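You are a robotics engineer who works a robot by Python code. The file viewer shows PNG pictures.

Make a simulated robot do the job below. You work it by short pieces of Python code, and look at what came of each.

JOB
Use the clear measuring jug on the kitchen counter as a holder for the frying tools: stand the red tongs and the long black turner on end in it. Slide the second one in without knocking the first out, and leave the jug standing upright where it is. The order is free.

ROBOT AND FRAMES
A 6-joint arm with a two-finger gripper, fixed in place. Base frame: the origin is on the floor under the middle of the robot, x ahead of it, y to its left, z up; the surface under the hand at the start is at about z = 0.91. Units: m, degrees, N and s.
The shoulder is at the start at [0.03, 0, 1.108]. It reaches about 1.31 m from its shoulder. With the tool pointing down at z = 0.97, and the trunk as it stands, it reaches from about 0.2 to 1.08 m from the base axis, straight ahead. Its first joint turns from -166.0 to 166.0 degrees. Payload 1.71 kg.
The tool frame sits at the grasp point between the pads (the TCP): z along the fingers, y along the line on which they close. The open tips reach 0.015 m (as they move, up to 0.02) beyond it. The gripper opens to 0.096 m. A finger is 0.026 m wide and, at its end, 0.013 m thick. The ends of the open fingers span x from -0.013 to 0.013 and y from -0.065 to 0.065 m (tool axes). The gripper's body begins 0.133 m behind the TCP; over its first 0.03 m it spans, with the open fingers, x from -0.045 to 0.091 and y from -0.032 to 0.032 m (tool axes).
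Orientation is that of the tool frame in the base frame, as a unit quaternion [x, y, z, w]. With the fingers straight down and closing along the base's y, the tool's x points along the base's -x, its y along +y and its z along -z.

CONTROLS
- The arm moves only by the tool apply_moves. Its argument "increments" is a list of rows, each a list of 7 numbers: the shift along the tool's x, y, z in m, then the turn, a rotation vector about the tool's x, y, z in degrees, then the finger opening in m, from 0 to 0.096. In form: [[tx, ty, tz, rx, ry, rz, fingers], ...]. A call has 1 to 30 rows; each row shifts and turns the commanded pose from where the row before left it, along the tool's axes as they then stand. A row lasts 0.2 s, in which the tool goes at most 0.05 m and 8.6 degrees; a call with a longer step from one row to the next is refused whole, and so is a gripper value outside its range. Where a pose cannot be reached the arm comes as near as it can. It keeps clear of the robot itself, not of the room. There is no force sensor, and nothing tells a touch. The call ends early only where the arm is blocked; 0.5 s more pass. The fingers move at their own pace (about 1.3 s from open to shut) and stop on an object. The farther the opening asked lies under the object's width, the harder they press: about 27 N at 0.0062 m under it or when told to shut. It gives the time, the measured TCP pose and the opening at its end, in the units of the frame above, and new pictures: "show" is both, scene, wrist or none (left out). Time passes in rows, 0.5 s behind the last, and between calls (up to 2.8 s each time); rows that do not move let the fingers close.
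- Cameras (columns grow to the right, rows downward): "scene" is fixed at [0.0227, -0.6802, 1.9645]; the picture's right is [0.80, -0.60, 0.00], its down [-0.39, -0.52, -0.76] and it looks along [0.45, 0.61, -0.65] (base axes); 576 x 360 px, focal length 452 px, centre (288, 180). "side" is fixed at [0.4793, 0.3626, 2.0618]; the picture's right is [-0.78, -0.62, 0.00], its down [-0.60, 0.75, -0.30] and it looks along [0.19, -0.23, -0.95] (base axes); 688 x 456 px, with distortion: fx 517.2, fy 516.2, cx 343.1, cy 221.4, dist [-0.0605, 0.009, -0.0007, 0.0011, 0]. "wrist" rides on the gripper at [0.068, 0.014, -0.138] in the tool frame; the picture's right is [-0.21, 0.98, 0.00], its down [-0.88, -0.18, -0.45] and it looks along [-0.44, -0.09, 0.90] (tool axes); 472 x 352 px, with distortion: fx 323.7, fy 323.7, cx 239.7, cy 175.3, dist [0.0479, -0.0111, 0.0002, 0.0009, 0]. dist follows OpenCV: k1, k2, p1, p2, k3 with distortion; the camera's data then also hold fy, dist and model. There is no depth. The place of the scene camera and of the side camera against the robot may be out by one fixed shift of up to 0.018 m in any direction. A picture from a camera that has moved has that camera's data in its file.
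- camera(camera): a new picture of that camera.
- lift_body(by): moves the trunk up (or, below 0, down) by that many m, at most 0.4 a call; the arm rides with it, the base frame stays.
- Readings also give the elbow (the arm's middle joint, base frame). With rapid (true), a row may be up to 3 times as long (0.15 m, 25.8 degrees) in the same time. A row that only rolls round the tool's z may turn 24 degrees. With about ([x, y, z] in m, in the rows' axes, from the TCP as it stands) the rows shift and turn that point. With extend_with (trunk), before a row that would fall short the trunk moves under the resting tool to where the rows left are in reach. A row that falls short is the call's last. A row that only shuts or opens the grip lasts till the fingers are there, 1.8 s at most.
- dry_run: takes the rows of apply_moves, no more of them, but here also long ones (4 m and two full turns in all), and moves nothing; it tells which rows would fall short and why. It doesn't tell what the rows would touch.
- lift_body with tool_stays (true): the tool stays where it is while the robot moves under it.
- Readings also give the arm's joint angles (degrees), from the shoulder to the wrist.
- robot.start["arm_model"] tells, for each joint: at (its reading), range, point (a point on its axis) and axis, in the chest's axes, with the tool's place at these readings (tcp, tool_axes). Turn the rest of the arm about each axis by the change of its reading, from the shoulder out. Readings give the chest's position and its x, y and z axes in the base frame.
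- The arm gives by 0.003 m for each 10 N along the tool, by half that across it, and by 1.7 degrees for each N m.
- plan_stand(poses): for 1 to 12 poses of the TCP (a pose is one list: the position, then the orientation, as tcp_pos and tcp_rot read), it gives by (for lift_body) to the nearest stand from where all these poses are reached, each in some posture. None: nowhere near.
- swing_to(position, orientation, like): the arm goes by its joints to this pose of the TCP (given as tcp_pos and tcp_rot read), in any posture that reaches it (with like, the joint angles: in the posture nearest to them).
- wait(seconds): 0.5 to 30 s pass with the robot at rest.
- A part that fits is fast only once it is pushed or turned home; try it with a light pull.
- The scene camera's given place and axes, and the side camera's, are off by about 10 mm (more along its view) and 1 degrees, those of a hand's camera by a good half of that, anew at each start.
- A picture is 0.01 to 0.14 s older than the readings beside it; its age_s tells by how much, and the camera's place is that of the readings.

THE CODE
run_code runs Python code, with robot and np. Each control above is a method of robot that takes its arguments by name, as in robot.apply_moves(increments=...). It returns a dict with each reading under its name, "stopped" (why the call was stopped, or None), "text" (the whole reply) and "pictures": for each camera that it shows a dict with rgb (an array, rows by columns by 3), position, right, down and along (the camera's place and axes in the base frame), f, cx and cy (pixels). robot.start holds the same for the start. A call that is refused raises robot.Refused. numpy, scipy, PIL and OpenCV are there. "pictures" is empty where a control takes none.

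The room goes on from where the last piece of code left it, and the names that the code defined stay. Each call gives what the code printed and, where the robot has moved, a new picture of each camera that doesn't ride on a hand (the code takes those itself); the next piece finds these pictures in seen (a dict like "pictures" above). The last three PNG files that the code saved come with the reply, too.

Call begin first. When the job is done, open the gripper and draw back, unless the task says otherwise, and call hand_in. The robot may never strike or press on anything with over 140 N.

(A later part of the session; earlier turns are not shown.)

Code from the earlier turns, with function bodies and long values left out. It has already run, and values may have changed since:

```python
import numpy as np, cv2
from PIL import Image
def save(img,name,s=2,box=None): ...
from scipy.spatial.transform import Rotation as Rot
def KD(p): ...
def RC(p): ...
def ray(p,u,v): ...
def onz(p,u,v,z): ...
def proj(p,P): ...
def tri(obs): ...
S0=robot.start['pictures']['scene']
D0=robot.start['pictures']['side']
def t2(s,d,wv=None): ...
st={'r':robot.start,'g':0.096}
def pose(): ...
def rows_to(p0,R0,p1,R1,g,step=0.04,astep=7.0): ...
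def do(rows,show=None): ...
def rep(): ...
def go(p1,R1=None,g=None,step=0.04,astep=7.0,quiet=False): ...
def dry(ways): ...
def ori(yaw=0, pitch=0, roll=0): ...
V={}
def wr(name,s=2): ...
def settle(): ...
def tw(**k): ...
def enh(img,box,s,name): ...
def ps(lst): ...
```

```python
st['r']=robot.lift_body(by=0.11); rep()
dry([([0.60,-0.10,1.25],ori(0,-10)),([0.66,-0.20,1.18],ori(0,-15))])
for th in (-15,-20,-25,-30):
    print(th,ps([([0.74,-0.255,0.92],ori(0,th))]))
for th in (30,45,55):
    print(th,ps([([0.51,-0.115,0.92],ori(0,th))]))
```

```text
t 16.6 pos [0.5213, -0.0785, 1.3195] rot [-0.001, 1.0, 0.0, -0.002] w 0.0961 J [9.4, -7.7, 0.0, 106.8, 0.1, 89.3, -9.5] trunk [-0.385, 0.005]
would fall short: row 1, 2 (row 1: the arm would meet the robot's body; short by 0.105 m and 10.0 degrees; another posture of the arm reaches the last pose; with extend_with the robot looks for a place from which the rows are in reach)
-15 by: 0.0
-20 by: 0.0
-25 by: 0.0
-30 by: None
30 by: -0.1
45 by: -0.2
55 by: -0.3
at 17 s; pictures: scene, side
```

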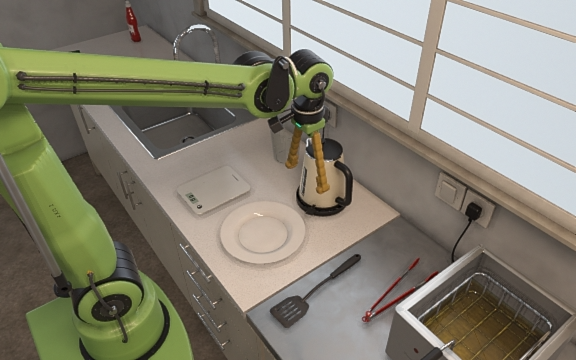

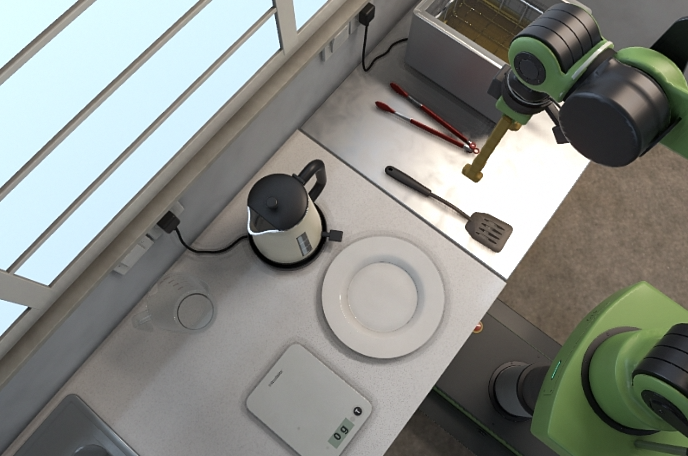

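```python
dry([([0.62,-0.078,1.32],ori(0,0))])
dry([([0.52,-0.03,1.32],ori(0,0)),([0.70,-0.03,1.25],ori(0,0)),([0.70,-0.20,1.25],ori(0,0)),([0.72,-0.25,0.95],ori(0,-20))])
dry([([0.52,-0.03,1.32],ori(0,0)),([0.60,-0.03,1.25],ori(0,0)),([0.60,-0.11,1.05],ori(0,0)),([0.51,-0.115,0.93],ori(0,30))])
```

```text
would fall short: row 1 (row 1: the arm would meet the robot's body; short by 0.096 m and 0.0 degrees; another posture of the arm reaches the last pose; with extend_with the robot looks for a place from which the rows are in reach)
every row is in reach
would fall short: row 4 (row 4: joint 3 at its end (1 is at the shoulder); short by 0.051 m and 11.0 degrees; the last pose is in reach with the trunk moved by -0.1 m; with extend_with the robot looks for a place from which the rows are in reach)
at 17 s; pictures: scene, side
```

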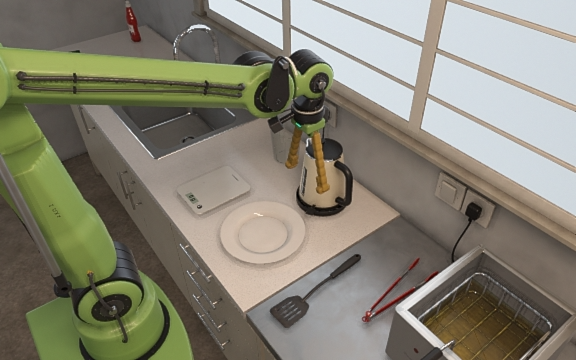

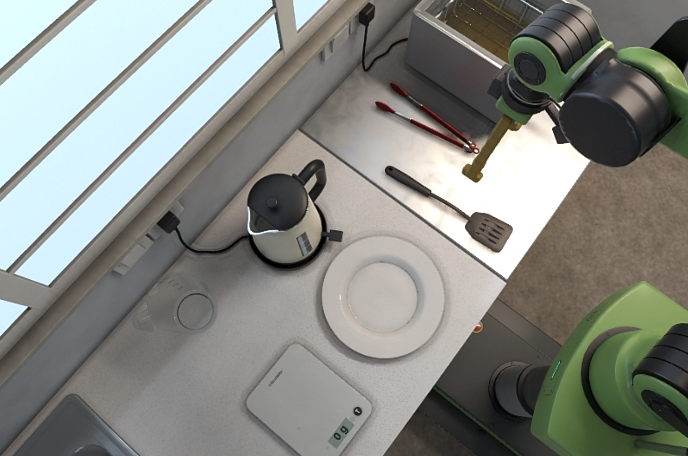

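```python
go([0.52,-0.03,1.32],ori(0,0)); go([0.66,-0.03,1.22],ori(0,-12)); settle(); wr('t2')
go([0.68,-0.22,1.20],ori(0,-12)); settle(); wr('t3')
go([0.70,-0.22,1.08],ori(0,-18)); settle(); wr('t4')
```

```text
t 17.5 pos [0.5199, -0.0279, 1.3206] rot [-0.001, 1.0, -0.004, 0.001] w 0.0961 J [3.2, -8.8, 0.0, 106.4, -0.3, 88.9, -3.3] trunk [-0.385, 0.005]
  err [-0.0001  0.0021  0.0006] 0.49
t 19.7 pos [0.6602, -0.0314, 1.2197] rot [0.0, 0.995, 0.005, -0.104] w 0.0961 J [2.9, 17.8, 0.0, 117.8, 0.0, 101.0, -3.0] trunk [-0.385, 0.005]
  err [ 0.0002 -0.0014 -0.0003] 0.58
t 22.4 pos [0.6823, -0.2206, 1.2003] rot [0.0, 0.995, -0.002, -0.103] w 0.0961 J [17.9, 24.6, 0.0, 117.7, -3.6, 100.3, -18.1] trunk [-0.385, 0.005]
  err [ 0.0023 -0.0006  0.0003] 0.29
t 24.3 pos [0.6998, -0.2181, 1.0799] rot [0.001, 0.988, -0.002, -0.156] w 0.0961 J [16.7, 36.4, 0.0, 128.4, -5.2, 106.3, -17.3] trunk [-0.385, 0.005]
  err [-0.0002  0.0019 -0.0001] 0.26
at 25 s; pictures: scene, side, t2.png, t3.png, t4.png
```

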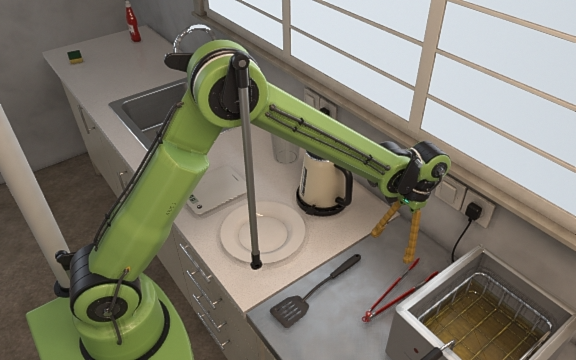

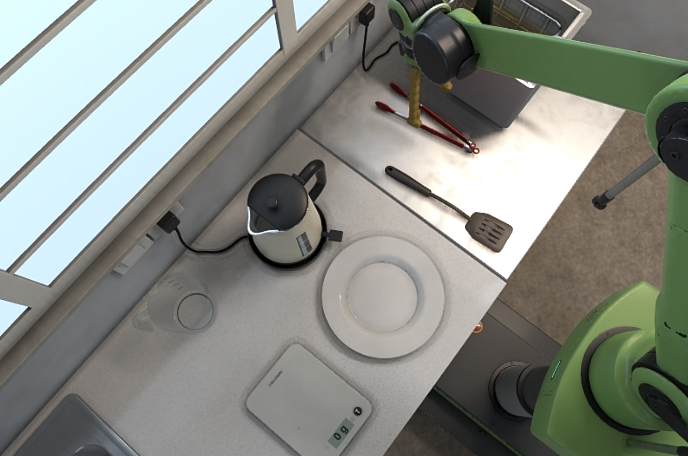

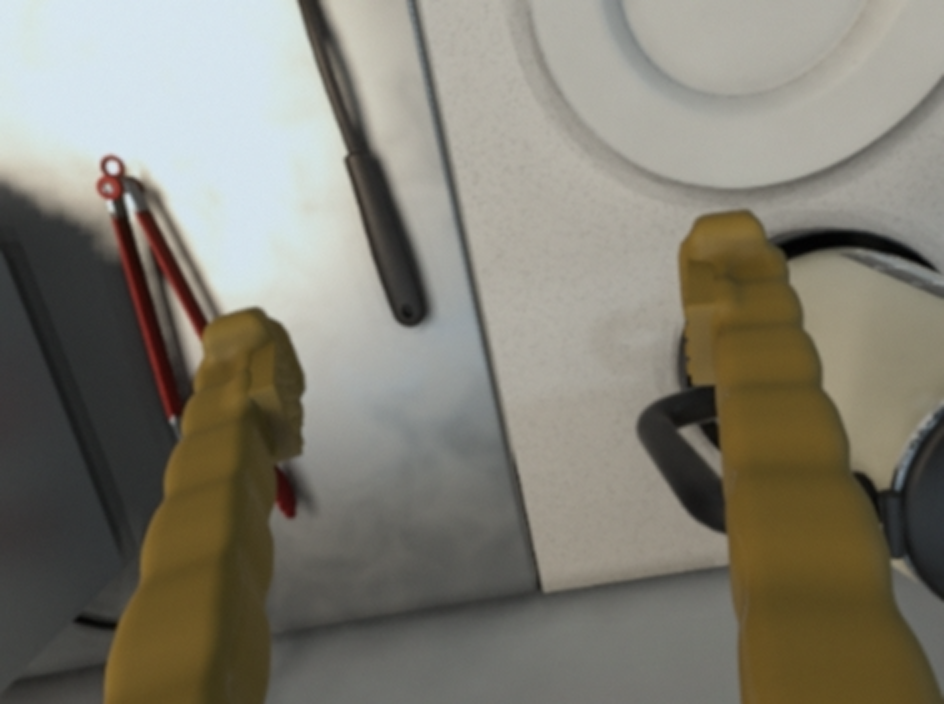

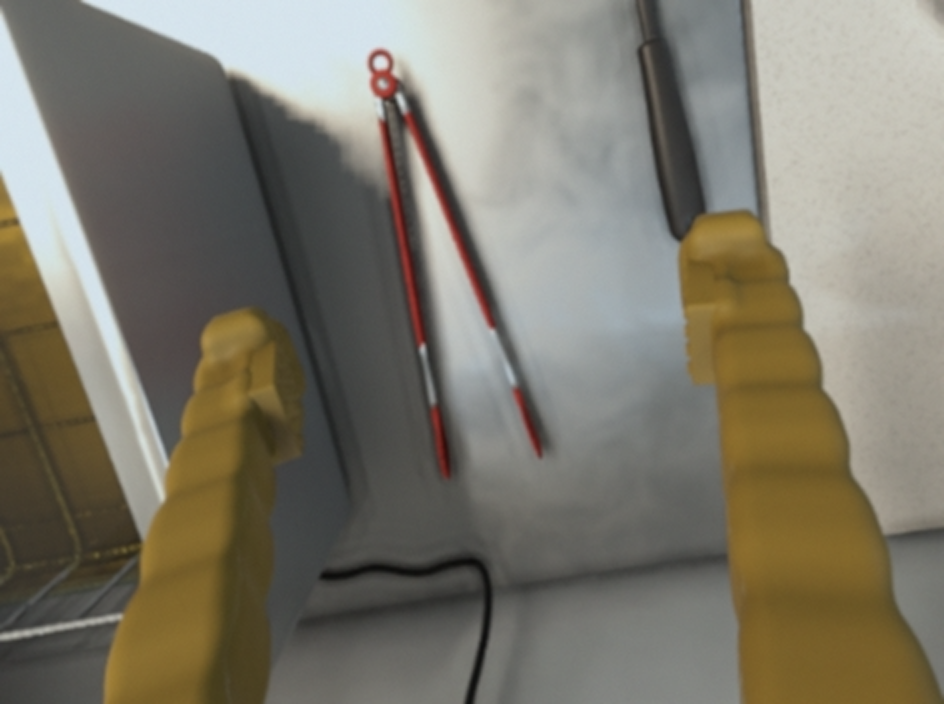

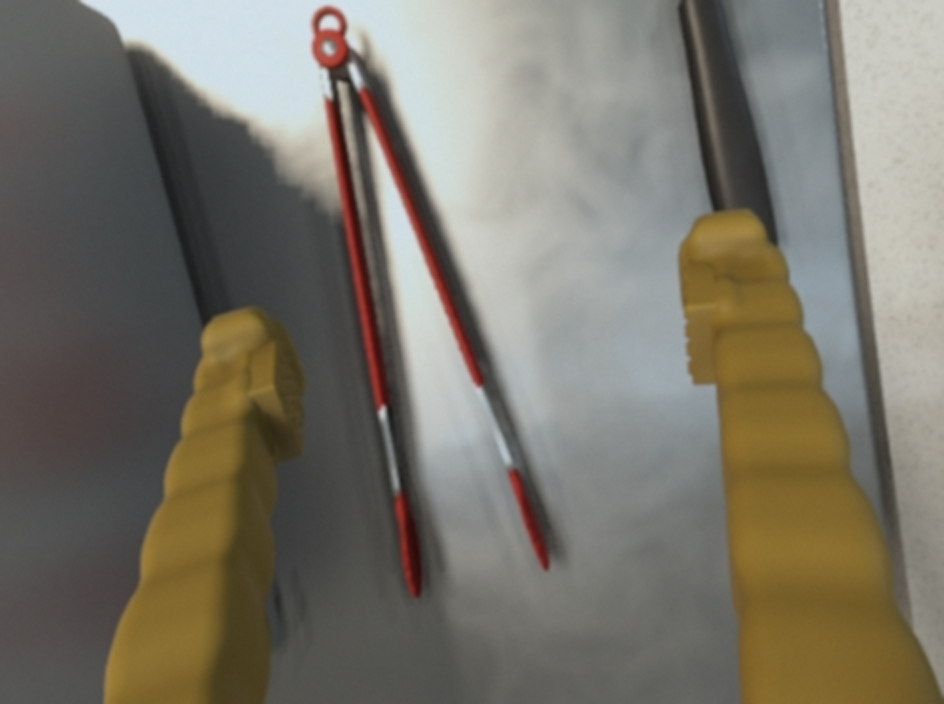

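```python
from scipy.optimize import least_squares
V['S']=S0;V['D']=D0
def h(u,v): return (u/2,v/2)
def c5(u,v): return (360+u/5,70+v/5)
def s25(u,v): return (u/2.5,v/2.5)
def d22(u,v): return (u/2.2,v/2.2)
OBS={
'ring':dict(w0=h(15,463),t0=h(27,290),t1=h(218,271),t2=h(112,167),t3=h(381,62),t4=h(329,19),D=c5(581,403),S=s25(911,797)),
'cap':dict(t0=h(27,310),t1=h(219,295),t2=h(110,187),t3=h(384,84),t4=h(329,47),D=c5(563,376),S=s25(921,786)),
'hole':dict(t1=h(498,391),t2=h(409,311),D=c5(152,495),S=s25(894,641)),
'hneck':dict(t0=h(237,278),t1=h(454,257),t2=h(358,153),t3=h(652,41),D=c5(349,618),S=s25(831,689)),
'broot':dict(w0=h(120,356),t0=h(170,135),t1=h(397,87),D=c5(548,745),S=s25(760,748)),
'bcorner':dict(t0=h(422,580),t1=h(605,601),t2=h(542,592),w0=h(335,660),D=d22(657,286),S=s25(1000,537)),
'fcorner':dict(w0=h(117,191),D=d22(1115,620),S=s25(610,780)),
'jug':dict(j2=h(506,286),j3=h(454.5,252.5),j4=h(505,114),w0=h(702,532),D=(120+604/8,260+413/8),S=(250+291/8,100+453/8)),
'swTR':dict(j2=h(617,683),j3=h(654,581),j4=h(555,467),D=d22(250,597),S=s25(762,218)),
'swBR':dict(j2=h(590,549),j3=h(617,457),j4=h(538,367)),
'soTL':dict(j3=h(468,671),j4=h(318,481),S=s25(840,266)),
'ml':dict(j2=h(508,455),j3=h(507,409),j4=h(492,285)),
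'paddle':dict(w0=h(402,507),t0=h(540,352),j3=h(118,441),D=d22(739,518)),
'redA':dict(t0=h(162,461),t1=h(340,467),t3=h(492,327),t4=h(480,386),D=c5(255,251),S=s25(1002,694)),
'redB':dict(t0=h(110,474),t2=h(175,416),t3=h(422,345),t4=h(382,406),D=c5(308,180),S=s25(1036,722)),
'tipA':dict(t1=h(388,557),t2=h(291,518),t3=h(540,458),t4=h(546,570),D=c5(77,163),S=s25(1048,646)),
'tipB':dict(t1=h(314,573),t3=h(447,478),t4=h(416,598),D=c5(152,68)),
'knob':dict(t0=h(716,640),j4=h(67,360),D=d22(598,445),S=s25(804,353)),
'tare':dict(w0=h(618,201),D=d22(787,905),S=s25(498,517)),
}
def adj(p,x,kind):
    q=dict(p); Rc=RC(p); dR=Rot.from_rotvec(x[3:6]).as_matrix()
    q['position']=np.array(p['position'])+Rc.T@x[:3]; M=dR@Rc; q['right'],q['down'],q['along']=M; return q
def cams(x): return {n:adj(p,x[6:12] if n=='S' else x[12:18] if n=='D' else x[:6],n) for n,p in V.items()}
def BA():
    names=list(OBS); X0=np.concatenate([tri([(V[n],*uv) for n,uv in OBS[k].items()])[0] for k in names])
    sig=np.array([.003]*3+[.006]*3+([.012]*3+[.015]*3)*2)
    def res(x):
        C=cams(x); r=[x[:18]/sig]
        for i,k in enumerate(names):
            for n,uv in OBS[k].items(): r.append((proj(C[n],x[18+3*i:21+3*i])[0]-uv)/0.7)
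        return np.concatenate(r)
    s=least_squares(res,np.r_[np.zeros(18),X0],loss='soft_l1',x_scale=0.01)
    C=cams(s.x); P={}
    for i,k in enumerate(names):
        P[k]=s.x[18+3*i:21+3*i]; print(k,P[k],{n:round(float(np.linalg.norm(proj(C[n],P[k])[0]-uv)),1) for n,uv in OBS[k].items()})
    print(s.x[:18].reshape(3,6)); return s.x[:18],P
CAL,P=BA()
def cw(p): return adj(p,CAL[:6],'w')
def cs(p): return adj(p,CAL[6:12],'S')
def cd(p): return adj(p,CAL[12:18],'D')
SC,DC=cs(S0),cd(D0)
def t2(s,d): return tri([(SC,*s),(DC,*d)])
print('rod end',t2((256,264),(600,202)))
print('fryer top near corner',t2(s25(990,768),d22(1168,195)))
print('fryer top far corner',t2(s25(1200,615),d22(908,25)))
print('fryer bottom',onz(DC,*d22(1112,280),0.905),onz(DC,*d22(893,135),0.905))
```

```text
ring [ 0.5653 -0.2711  0.929 ] {'w0': 0.7, 't0': 0.4, 't1': 1.2, 't2': 1.7, 't3': 0.5, 't4': 1.7, 'D': 0.2, 'S': 0.4}
cap [ 0.579  -0.2719  0.9373] {'t0': 0.9, 't1': 0.7, 't2': 1.0, 't3': 1.2, 't4': 1.6, 'D': 0.6, 'S': 0.5}
hole [ 0.7001 -0.1027  0.9222] {'t1': 0.1, 't2': 0.6, 'D': 1.0, 'S': 0.3}
hneck [ 0.5897 -0.1115  0.9237] {'t0': 0.1, 't1': 0.3, 't2': 1.2, 't3': 1.2, 'D': 0.4, 'S': 0.9}
broot [ 0.4793 -0.1219  0.9158] {'w0': 1.1, 't0': 0.6, 't1': 0.1, 'D': 0.2, 'S': 0.7}
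bcorner [ 0.9441 -0.0518  0.9105] {'t0': 0.6, 't1': 0.3, 't2': 0.9, 'w0': 0.1, 'D': 0.3, 'S': 0.5}
fcorner [ 0.328  -0.0534  0.9132] {'w0': 0.3, 'D': 0.5, 'S': 0.1}
jug [0.8333 0.4358 0.9051] {'j2': 0.4, 'j3': 0.4, 'j4': 0.5, 'w0': 4.6, 'D': 1.4, 'S': 0.5}
swTR [0.9425 0.4624 1.1623] {'j2': 0.3, 'j3': 1.7, 'j4': 1.1, 'D': 10.0, 'S': 0.6}
swBR [0.9409 0.4624 1.0766] {'j2': 0.1, 'j3': 0.5, 'j4': 0.6}
soTL [0.942  0.2885 1.1609] {'j3': 0.1, 'j4': 0.1, 'S': 0.4}
ml [0.8861 0.4197 1.0327] {'j2': 0.6, 'j3': 0.6, 'j4': 0.2}
paddle [0.6914 0.1109 0.9478] {'w0': 0.9, 't0': 0.6, 'j3': 0.4, 'D': 0.9}
redA [ 0.7385 -0.239   0.9282] {'t0': 0.2, 't1': 0.6, 't3': 1.2, 't4': 1.1, 'D': 0.5, 'S': 0.5}
redB [ 0.74   -0.2873  0.9301] {'t0': 0.4, 't2': 1.6, 't3': 0.7, 't4': 1.2, 'D': 0.0, 'S': 0.2}
tipA [ 0.8354 -0.2251  0.9293] {'t1': 0.3, 't2': 0.7, 't3': 0.9, 't4': 1.3, 'D': 0.7, 'S': 0.6}
tipB [ 0.8385 -0.292   0.9306] {'t1': 0.2, 't3': 1.4, 't4': 1.0, 'D': 0.8}
knob [0.7915 0.1797 1.1447] {'t0': 0.3, 'j4': 0.3, 'D': 0.6, 'S': 1.2}
tare [0.4238 0.3745 0.9235] {'w0': 0.8, 'D': 1.1, 'S': 0.1}
[[ 0.001   0.0028  0.0034  0.0002  0.0081 -0.0013]
 [-0.0009 -0.0039 -0.0197 -0.0033  0.0057 -0.009 ]
 [-0.0002 -0.0092  0.0006 -0.0033 -0.0053 -0.0015]]
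rod end (array([ 0.3184, -0.1601,  1.2294]), [0.0009, 0.0009])
fryer top near corner (array([ 0.5427, -0.3658,  1.113 ]), [0.0012, 0.0012])
fryer top far corner (array([ 0.8536, -0.3691,  1.1073]), [0.0043, 0.0043])
fryer bottom [ 0.5452 -0.3854  0.905 ] [ 0.8558 -0.3843  0.905 ]
at 25 s; pictures: none, as the robot has not moved
```

```python
del OBS['swTR']['D']; del OBS['jug']['w0']
CAL,P=BA(); SC,DC=cs(S0),cd(D0)
C=cams(CAL)
def circ(c,r,z,n=180):
    t=np.linspace(0,2*np.pi,n); return np.c_[c[0]+r*np.cos(t),c[1]+r*np.sin(t),np.full(n,z)]
rimpts={'j2':[(190+u/6,100+v/6) for u,v in [(595,795),(420,842),(250,800),(170,730),(670,725),(560,410),(640,455),(400,400)]],
 'j3':[(165+u/6,90+v/6) for u,v in [(630,712),(678,600),(640,520),(530,455),(300,465)]],
 'j4':[(200+u/6,20+v/6) for u,v in [(515,775),(370,815),(230,790),(160,735)]],
 'D':[(120+u/8,260+v/8) for u,v in [(211,360),(230,430),(222,290),(450,103)]],
 'S':[(250+u/8,100+v/8) for u,v in [(157,210),(413,208),(283,139)]]}
def rr(x):
    r=[]
    for n,l in rimpts.items():
        q=proj(C[n],circ(x[:2],x[2],x[3],1000))
        for uv in l: r.append(np.min(np.linalg.norm(q-uv,axis=1)))
    return np.array(r)
s=least_squares(rr,[0.833,0.436,0.06,1.06],loss='soft_l1',x_scale=0.01,diff_step=1e-3); print(s.x,rr(s.x).round(1))
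JUG=s.x
def ov(p,box,sc,curves,en=True):
    x0,y0,x1,y1=box
    im=enh(p['rgb'],box,sc,None) if en else cv2.resize(np.ascontiguousarray(p['rgb'][y0:y1,x0:x1]),None,fx=sc,fy=sc,interpolation=cv2.INTER_CUBIC)
    im=np.ascontiguousarray(im)
    for c in curves:
        for q in (proj(p,c)-[x0,y0])*sc: cv2.circle(im,(int(q[0]),int(q[1])),1,(0,255,0),-1)
    return im
cur=[circ(JUG[:2],JUG[2],JUG[3],60),circ(P['jug'],0.037,P['jug'][2],40),circ(P['jug'],0.045,0.915,40)]
ims=[ov(C['j2'],(190,100,345,255),4,cur),ov(C['j3'],(165,90,320,245),4,cur),ov(C['j4'],(190,15,345,170),4,cur),ov(C['D'],(120,255,244,379),5,cur)]
Image.fromarray(np.vstack([np.hstack(ims[:2]),np.hstack(ims[2:])])).save('a.png')
```

```text
ring [ 0.5642 -0.2711  0.9294] {'w0': 0.9, 't0': 0.4, 't1': 1.3, 't2': 1.7, 't3': 0.5, 't4': 1.4, 'D': 0.2, 'S': 0.4}
cap [ 0.5779 -0.2719  0.9376] {'t0': 1.1, 't1': 0.7, 't2': 0.9, 't3': 1.2, 't4': 1.4, 'D': 0.6, 'S': 0.6}
hole [ 0.6989 -0.1028  0.9221] {'t1': 0.1, 't2': 0.6, 'D': 1.1, 'S': 0.3}
hneck [ 0.5886 -0.1116  0.9239] {'t0': 0.1, 't1': 0.3, 't2': 1.3, 't3': 1.2, 'D': 0.5, 'S': 1.0}
broot [ 0.4782 -0.1219  0.9164] {'w0': 1.2, 't0': 0.6, 't1': 0.1, 'D': 0.3, 'S': 0.7}
bcorner [ 0.9426 -0.0519  0.9106] {'t0': 0.6, 't1': 0.3, 't2': 1.0, 'w0': 0.0, 'D': 0.4, 'S': 0.6}
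fcorner [ 0.327  -0.0534  0.9142] {'w0': 0.3, 'D': 0.6, 'S': 0.0}
jug [0.8322 0.4359 0.9047] {'j2': 0.3, 'j3': 0.1, 'j4': 0.0, 'D': 0.2, 'S': 0.6}
swTR [0.9453 0.4627 1.1603] {'j2': 0.0, 'j3': 0.9, 'j4': 1.1, 'S': 0.7}
swBR [0.9411 0.4624 1.0752] {'j2': 0.1, 'j3': 0.5, 'j4': 0.6}
soTL [0.942  0.2883 1.16  ] {'j3': 0.1, 'j4': 0.2, 'S': 0.5}
ml [0.8861 0.4196 1.0313] {'j2': 0.6, 'j3': 0.6, 'j4': 0.2}
paddle [0.6903 0.1108 0.9473] {'w0': 1.1, 't0': 0.5, 'j3': 0.4, 'D': 0.4}
redA [ 0.7374 -0.2389  0.9285] {'t0': 0.1, 't1': 0.6, 't3': 1.2, 't4': 1.0, 'D': 0.4, 'S': 0.4}
redB [ 0.7389 -0.2873  0.9304] {'t0': 0.5, 't2': 1.6, 't3': 0.8, 't4': 0.9, 'D': 0.0, 'S': 0.2}
tipA [ 0.8344 -0.2251  0.9293] {'t1': 0.3, 't2': 0.8, 't3': 1.0, 't4': 1.0, 'D': 0.7, 'S': 0.6}
tipB [ 0.8376 -0.292   0.9306] {'t1': 0.2, 't3': 1.4, 't4': 0.8, 'D': 0.7}
knob [0.7889 0.1802 1.1452] {'t0': 0.6, 'j4': 0.4, 'D': 0.3, 'S': 0.6}
tare [0.4219 0.3733 0.9258] {'w0': 0.5, 'D': 0.8, 'S': 0.2}
[[ 0.0015  0.0019  0.0031  0.      0.0098 -0.0005]
 [-0.0002 -0.0055 -0.0199 -0.0021  0.0065 -0.0108]
 [ 0.0014 -0.0003  0.0039 -0.0099 -0.0055  0.001 ]]
[0.8327 0.4367 0.0584 1.0517] [0.8 0.7 0.2 0.6 0.3 1.1 0.5 0.1 0.6 0.5 0.1 0.2 1.6 0.3 0.6 0.1 0.3 0.7
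 1.4 0.9 0.7 0.2 0.5 0.9]
at 25 s; pictures: a.png
```

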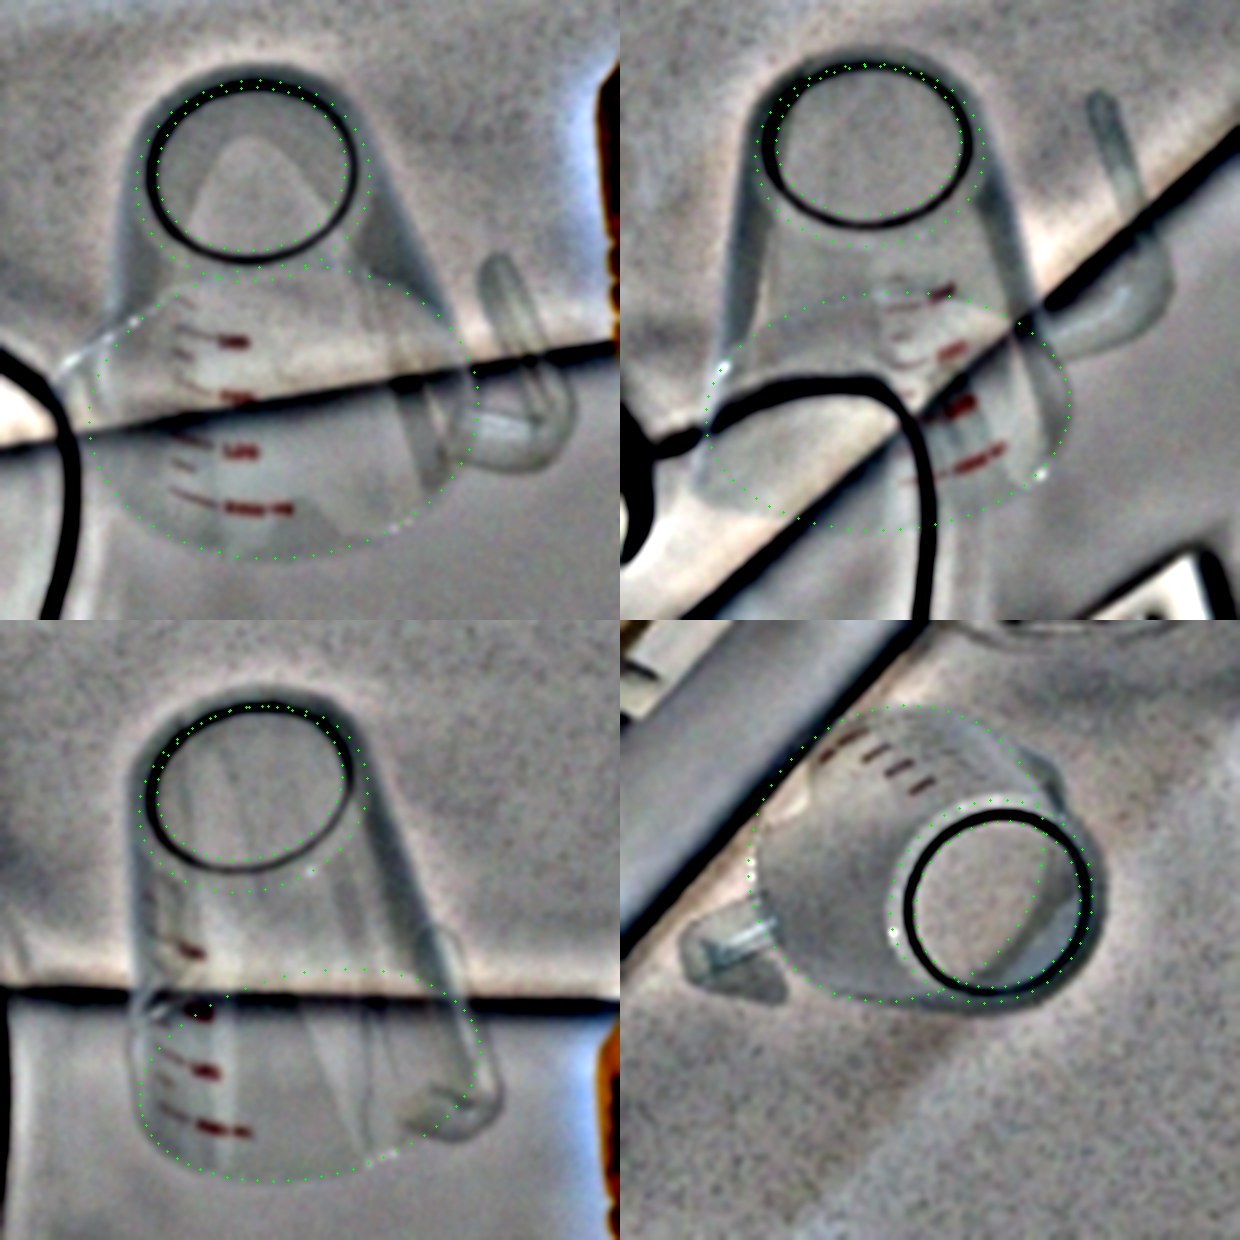

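```python
def xz(obs):
    A=np.zeros((2,2));b=np.zeros(2)
    for p,u,v in obs:
        o,d=ray(p,u,v);o=o[[0,2]];d=d[[0,2]];d/=np.linalg.norm(d);M=np.eye(2)-np.outer(d,d);A+=M;b+=M@o
    return np.linalg.solve(A,b)
def onx(p,u,v,x):
    o,d=ray(p,u,v); return o+d*(x-o[0])/d[0]
for x in (0.90,0.915,0.93,0.943):
    print(x,'j4 low edge',onx(C['j4'],250,263.5,x),'j4 top',onx(C['j4'],250,276,x),'| side',onx(DC,*d22(400,432),x),'| scene low',onx(SC,*s25(1000,362),x))
save(V['j4']['rgb'],'a.png',5,(180,220,330,330))
save(D0['rgb'],'b.png',6,(120,130,250,260))
J=np.array([0.8325,0.4365,0.0]); 
dry([([0.74,-0.262,1.0],ori(3,-20)),([0.757,-0.262,0.937],ori(3,-20)),([0.74,-0.25,1.15],ori(3,-20)),([0.62,-0.05,1.25],ori(0,0)),([0.62,0.2,1.32],ori(0,20)),([0.62,0.436,1.32],ori(0,45)),([0.80,0.436,1.30],ori(0,70)),([0.82,0.436,1.12],ori(0,80)),([0.775,0.436,1.09],ori(0,98))])
```

```text
0.9 j4 low edge [0.9    0.4038 1.212 ] j4 top [0.9    0.4017 1.2275] | side [0.9    0.2835 1.2057] | scene low [ 0.9    -0.0327  1.2041]
0.915 j4 low edge [0.915  0.4073 1.2082] j4 top [0.915  0.4051 1.2243] | side [0.915  0.2807 1.1753] | scene low [ 0.915  -0.0215  1.1909]
0.93 j4 low edge [0.93   0.4107 1.2045] j4 top [0.93   0.4085 1.2211] | side [0.93   0.278  1.1449] | scene low [ 0.93   -0.0104  1.1777]
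0.943 j4 low edge [0.943  0.4137 1.2012] j4 top [0.943  0.4114 1.2183] | side [0.943  0.2756 1.1186] | scene low [ 0.943  -0.0008  1.1663]
every row is in reach
at 25 s; pictures: scene, side, a.png, b.png
```

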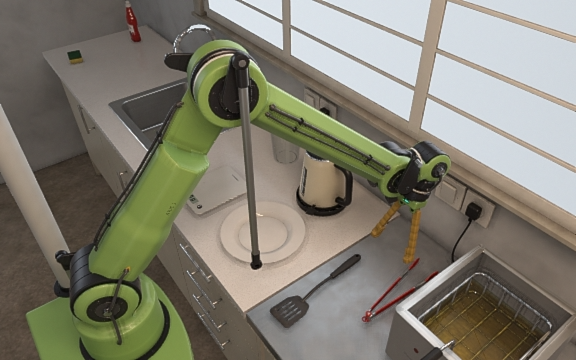

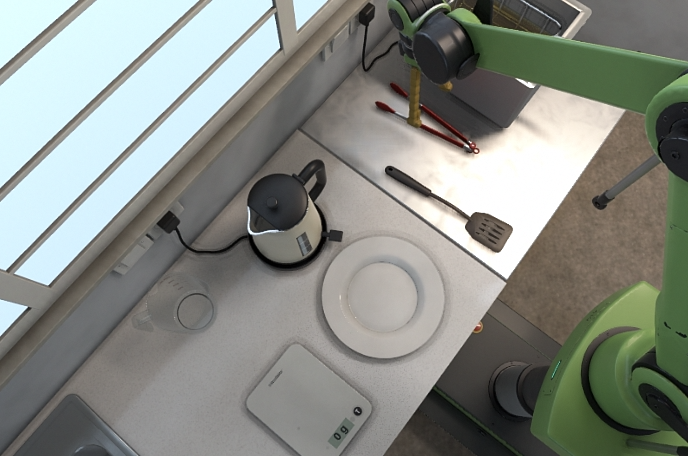

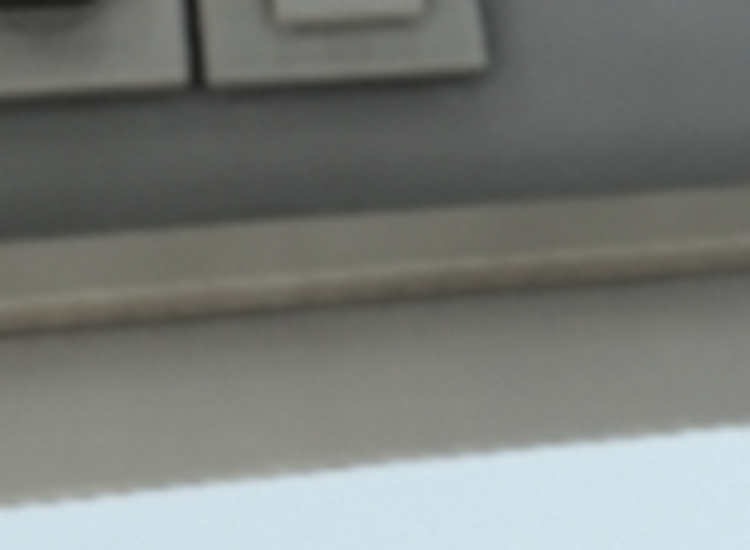

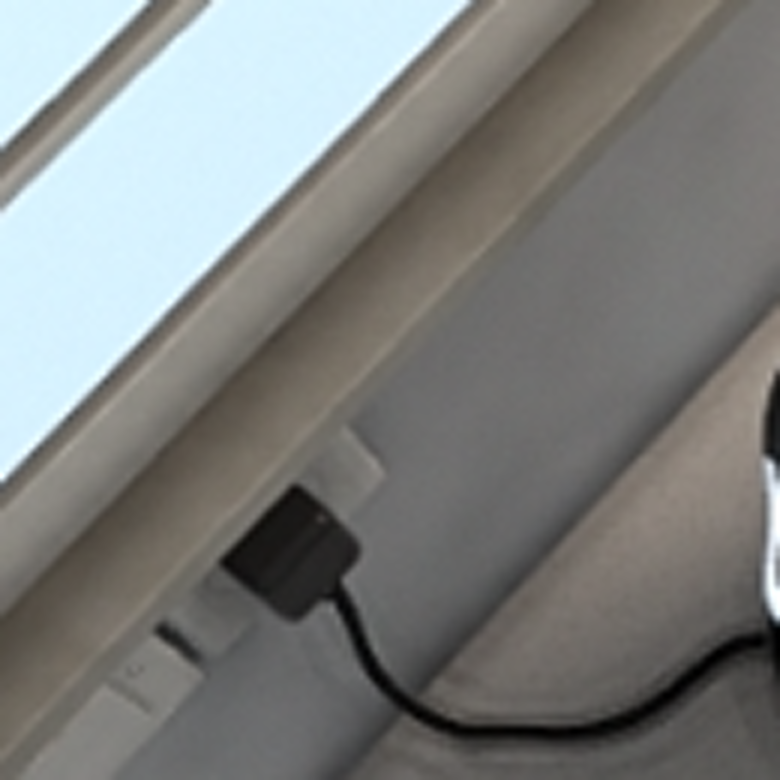

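```python
def fixed():
    out={}
    for n in ('scene','side'):
        p=robot.camera(camera=n)['pictures'][n]; out[n]=cs(p) if n=='scene' else cd(p)
    return out['scene'],out['side']
def around(p,X,half,sc,curves=(),en=False):
    u,v=proj(p,X)[0]; H,W=p['rgb'].shape[:2]
    x0=int(np.clip(u-half,0,W-2*half)); y0=int(np.clip(v-half,0,H-2*half))
    return ov(p,(x0,y0,x0+2*half,y0+2*half),sc,curves,en)
go([0.735,-0.260,1.01],ori(3,-15),step=0.025); settle()
p=wr('t5'); s_,d_=fixed()
p0,R0=pose(); wc=p0+R0.apply([0,0,-0.252]); print('wrist centre',wc)
t=np.linspace(0,2*np.pi,40)
cc=[np.c_[wc[0]+0.05*np.cos(t),np.full(40,wc[1]),wc[2]+0.05*np.sin(t)],[p0]]
Image.fromarray(np.hstack([around(s_,(p0+wc)/2,70,5,cc),around(d_,(p0+wc)/2,70,5,cc)])).save('a.png')
q=cw(p)
for k in ('cap','redA','redB','tipA','tipB'): print(k,proj(q,P[k])*2)
```

```text
t 26.1 pos [0.7334, -0.2614, 1.0119] rot [-0.026, 0.991, -0.002, -0.134] w 0.0961 J [19.0, 44.5, 0.0, 131.7, -5.5, 103.6, -22.6] trunk [-0.385, 0.005]
  err [-0.0016 -0.0014  0.0019] 0.43
wrist centre [ 0.7998 -0.2589  1.2549]
cap [[ 379.7583 -206.4194]]
redA [[555.891  305.3574]]
redB [[423.6373 329.0408]]
tipA [[625.6641 551.3058]]
tipB [[453.6743 578.5945]]
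at 27 s; pictures: scene, side, t5.png, a.png
```

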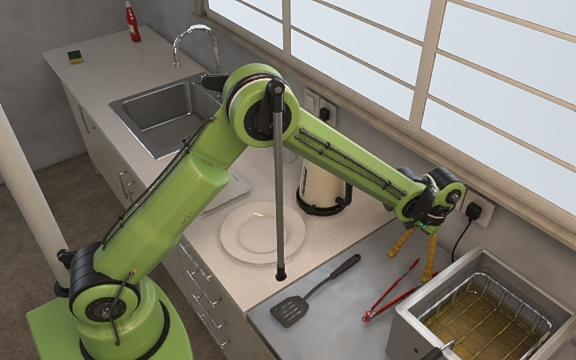

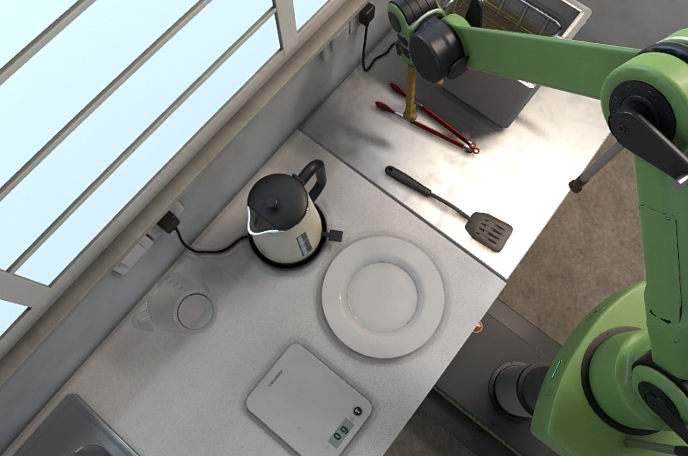

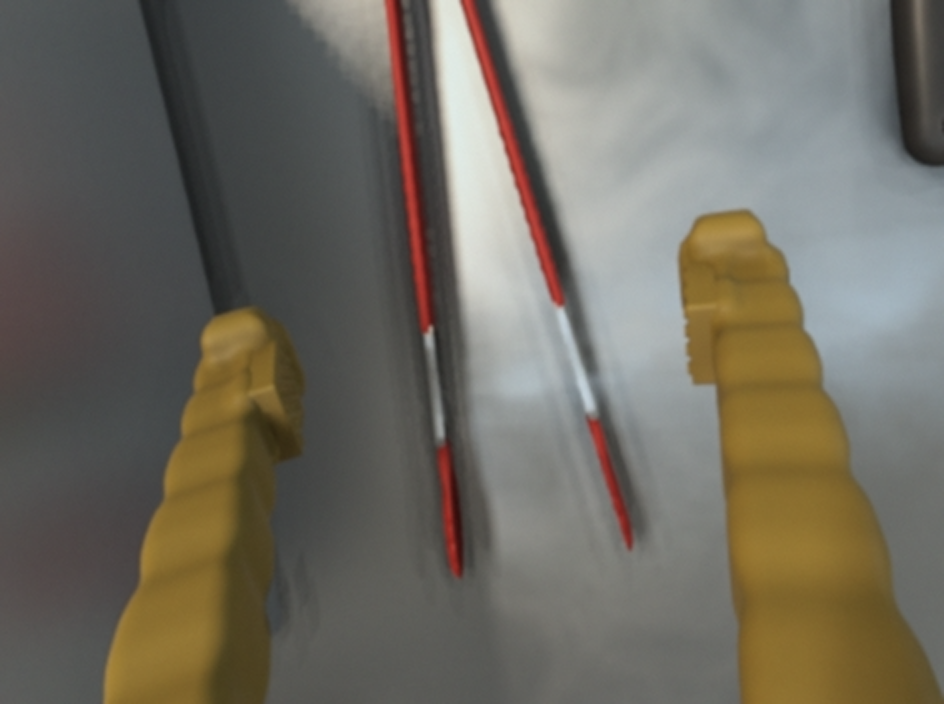

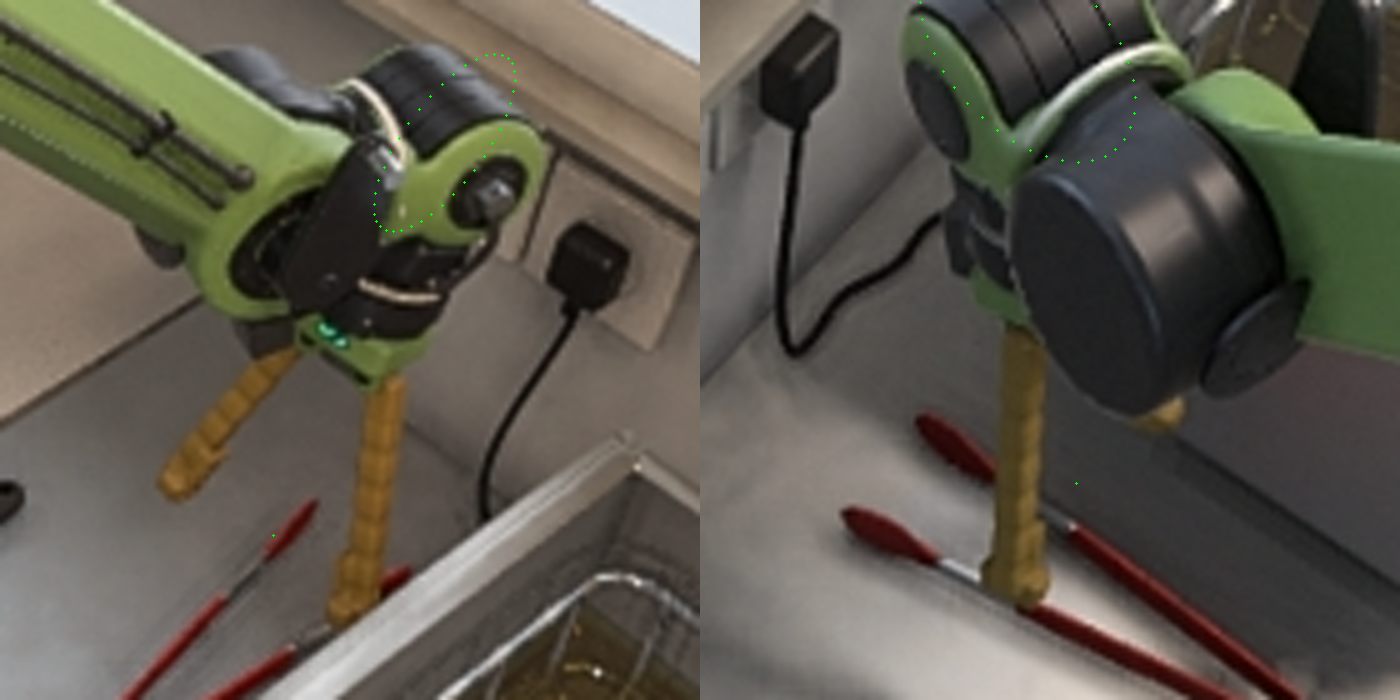

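```python
go([0.752,-0.2612,0.965],ori(3,-15),g=0.085,step=0.02); settle()
go([0.760,-0.2612,0.936],ori(3,-15),step=0.01); settle(); rep()
p=wr('t6'); s_,d_=fixed(); p0,R0=pose()
Image.fromarray(np.hstack([around(s_,p0+[0,0,0.1],70,5,[[p0]]),around(d_,p0+[0,0,0.1],70,5,[[p0]])])).save('a.png')
```

```text
t 27.5 pos [0.7528, -0.2616, 0.9639] rot [-0.025, 0.991, -0.005, -0.133] w 0.0849 J [18.4, 49.6, 0.0, 134.1, -5.6, 103.2, -21.9] trunk [-0.385, 0.005]
  err [ 0.0008 -0.0004 -0.0011] 0.36
t 29.1 pos [0.7588, -0.262, 0.9369] rot [-0.026, 0.991, -0.002, -0.128] w 0.0849 J [18.4, 52.3, 0.0, 135.6, -5.1, 103.0, -21.9] trunk [-0.385, 0.005]
  err [-0.0012 -0.0008  0.0009] 0.32
t 29.6 pos [0.7587, -0.2619, 0.9371] rot [-0.026, 0.991, -0.002, -0.128] w 0.0849 J [18.4, 52.3, 0.0, 135.6, -5.1, 103.0, -21.9] trunk [-0.385, 0.005]
at 30 s; pictures: scene, side, t6.png, a.png
```

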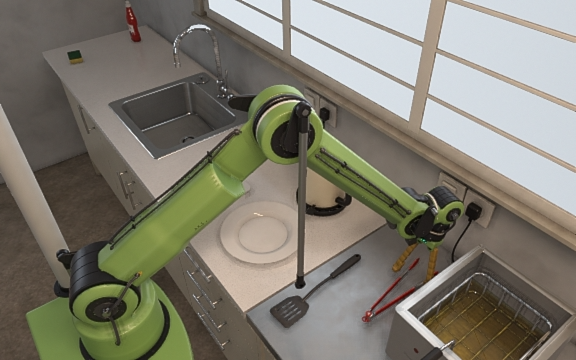

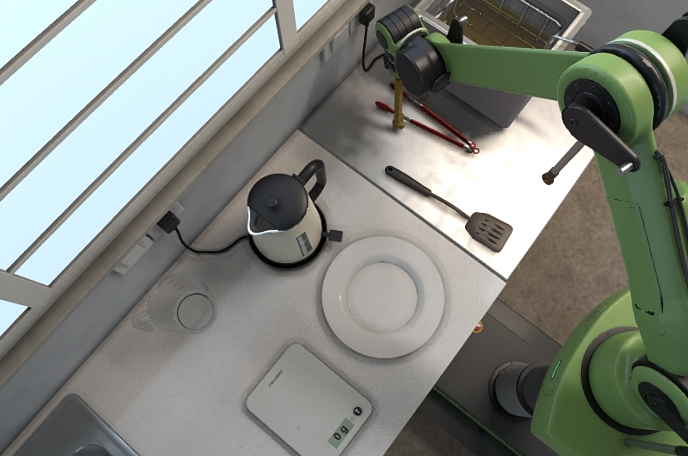

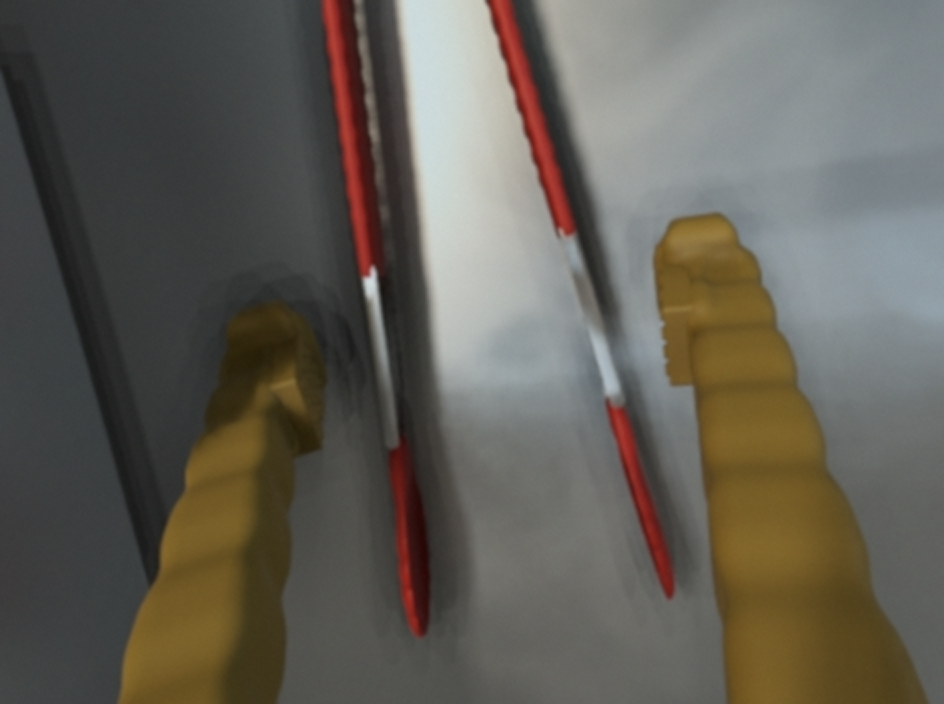

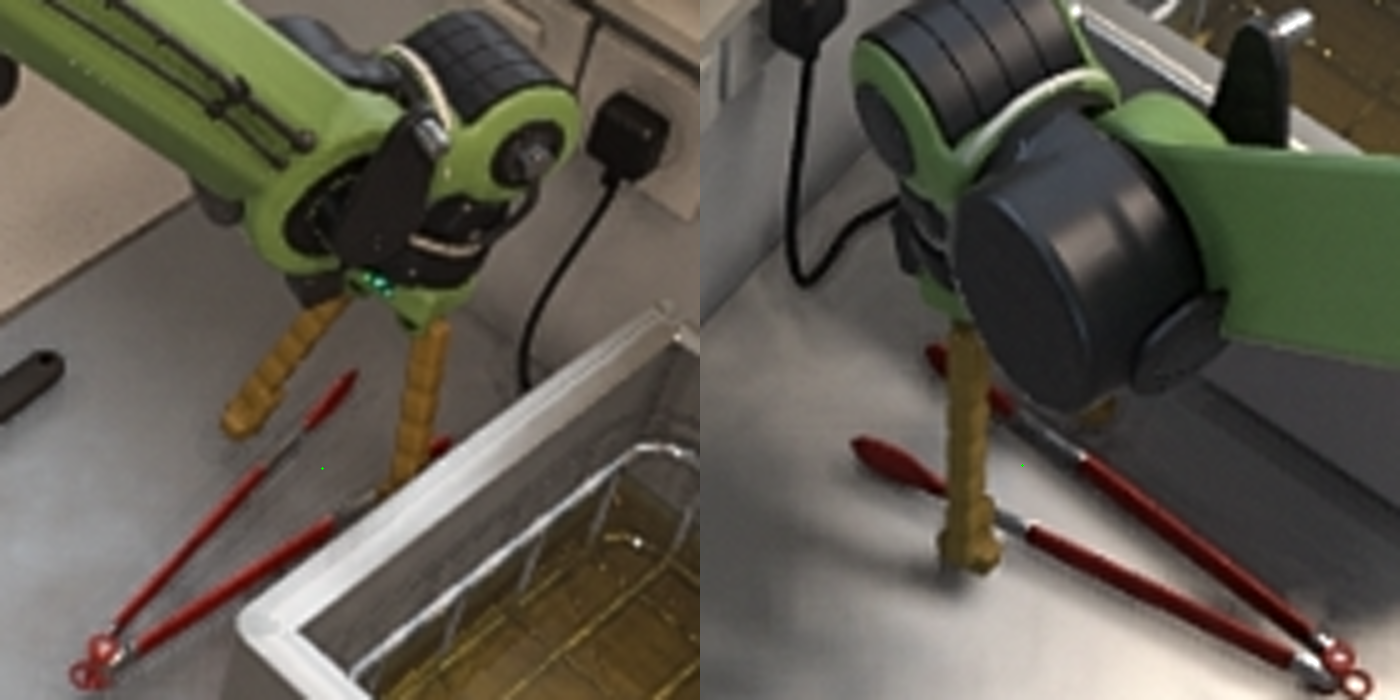

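```python
def grip(g,n=1):
    g0=st['g']; rows=[[0,0,0,0,0,0,float(g0+(g-g0)*(i+1)/n)] for i in range(n)]; st['g']=g; do(rows); rep()
grip(0.045,4); wr('g1'); grip(0.0,5); settle(); rep(); wr('g2')
G_T=pose()
```

```text
t 32.1 pos [0.7608, -0.262, 0.9386] rot [-0.025, 0.991, -0.004, -0.13] w 0.0436 J [18.4, 52.3, 0.0, 135.5, -5.3, 103.0, -21.9] trunk [-0.385, 0.005]
t 34.1 pos [0.76, -0.2612, 0.9363] rot [-0.025, 0.992, -0.003, -0.126] w 0.0097 J [18.4, 52.2, 0.0, 135.7, -5.0, 102.6, -21.9] trunk [-0.385, 0.005]
t 34.6 pos [0.7599, -0.2612, 0.9364] rot [-0.025, 0.992, -0.003, -0.126] w 0.0097 J [18.4, 52.2, 0.0, 135.7, -5.0, 102.6, -21.9] trunk [-0.385, 0.005]
at 35 s; pictures: scene, side, g1.png, g2.png
```

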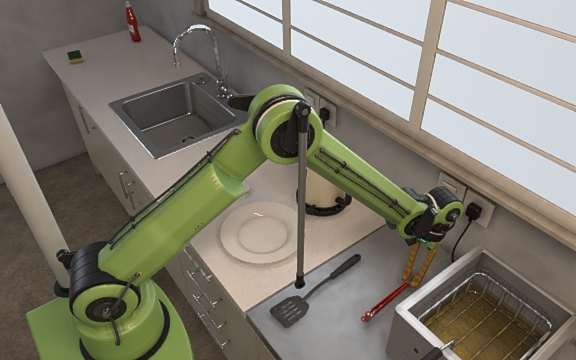

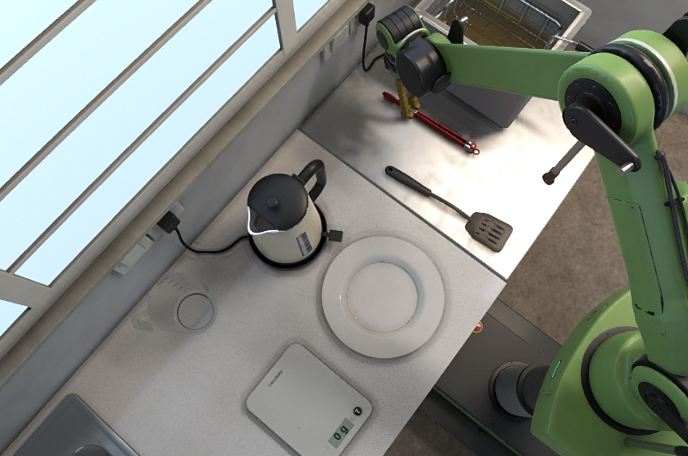

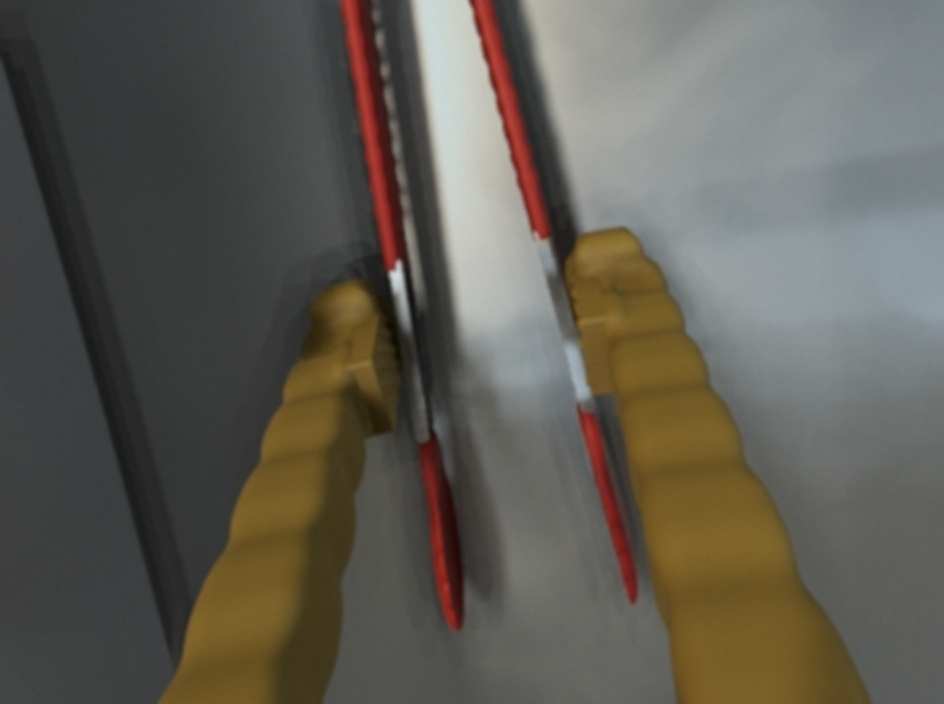

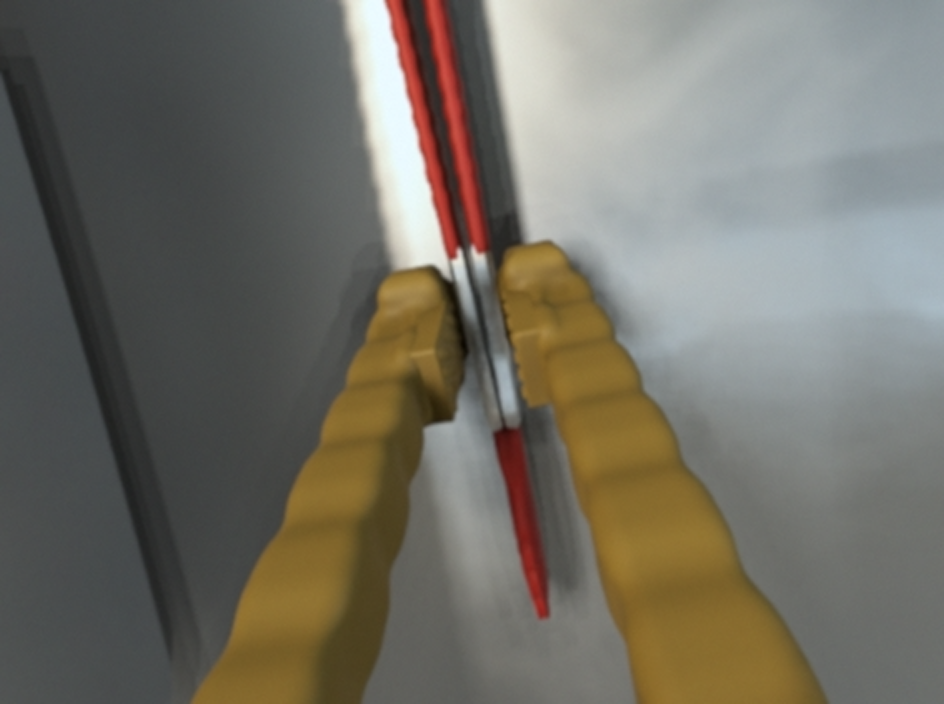

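```python
go([0.75,-0.258,0.975],ori(3,-15),step=0.01); settle(); wr('g3')
s_,d_=fixed(); p0,R0=pose()
loc={k:G_T[1].inv().apply(P[k]-G_T[0]) for k in ('ring','cap')}; print(loc)
pts=[[p0+R0.apply(v) for v in loc.values()]]
Image.fromarray(np.hstack([around(s_,p0+[-0.07,0,0],60,6,pts),around(d_,p0+[-0.07,0,0],60,6,pts)])).save('a.png')
```

```text
t 36.0 pos [0.7487, -0.2578, 0.9756] rot [-0.025, 0.991, -0.003, -0.131] w 0.0097 J [18.4, 48.3, 0.0, 133.6, -5.3, 103.2, -22.0] trunk [-0.385, 0.005]
  err [-0.0013  0.0002  0.0006] 0.13
{'ring': array([ 0.1879, -0.0001,  0.0558]), 'cap': array([ 0.1768, -0.0016,  0.0444])}
at 36 s; pictures: scene, side, g3.png, a.png
```

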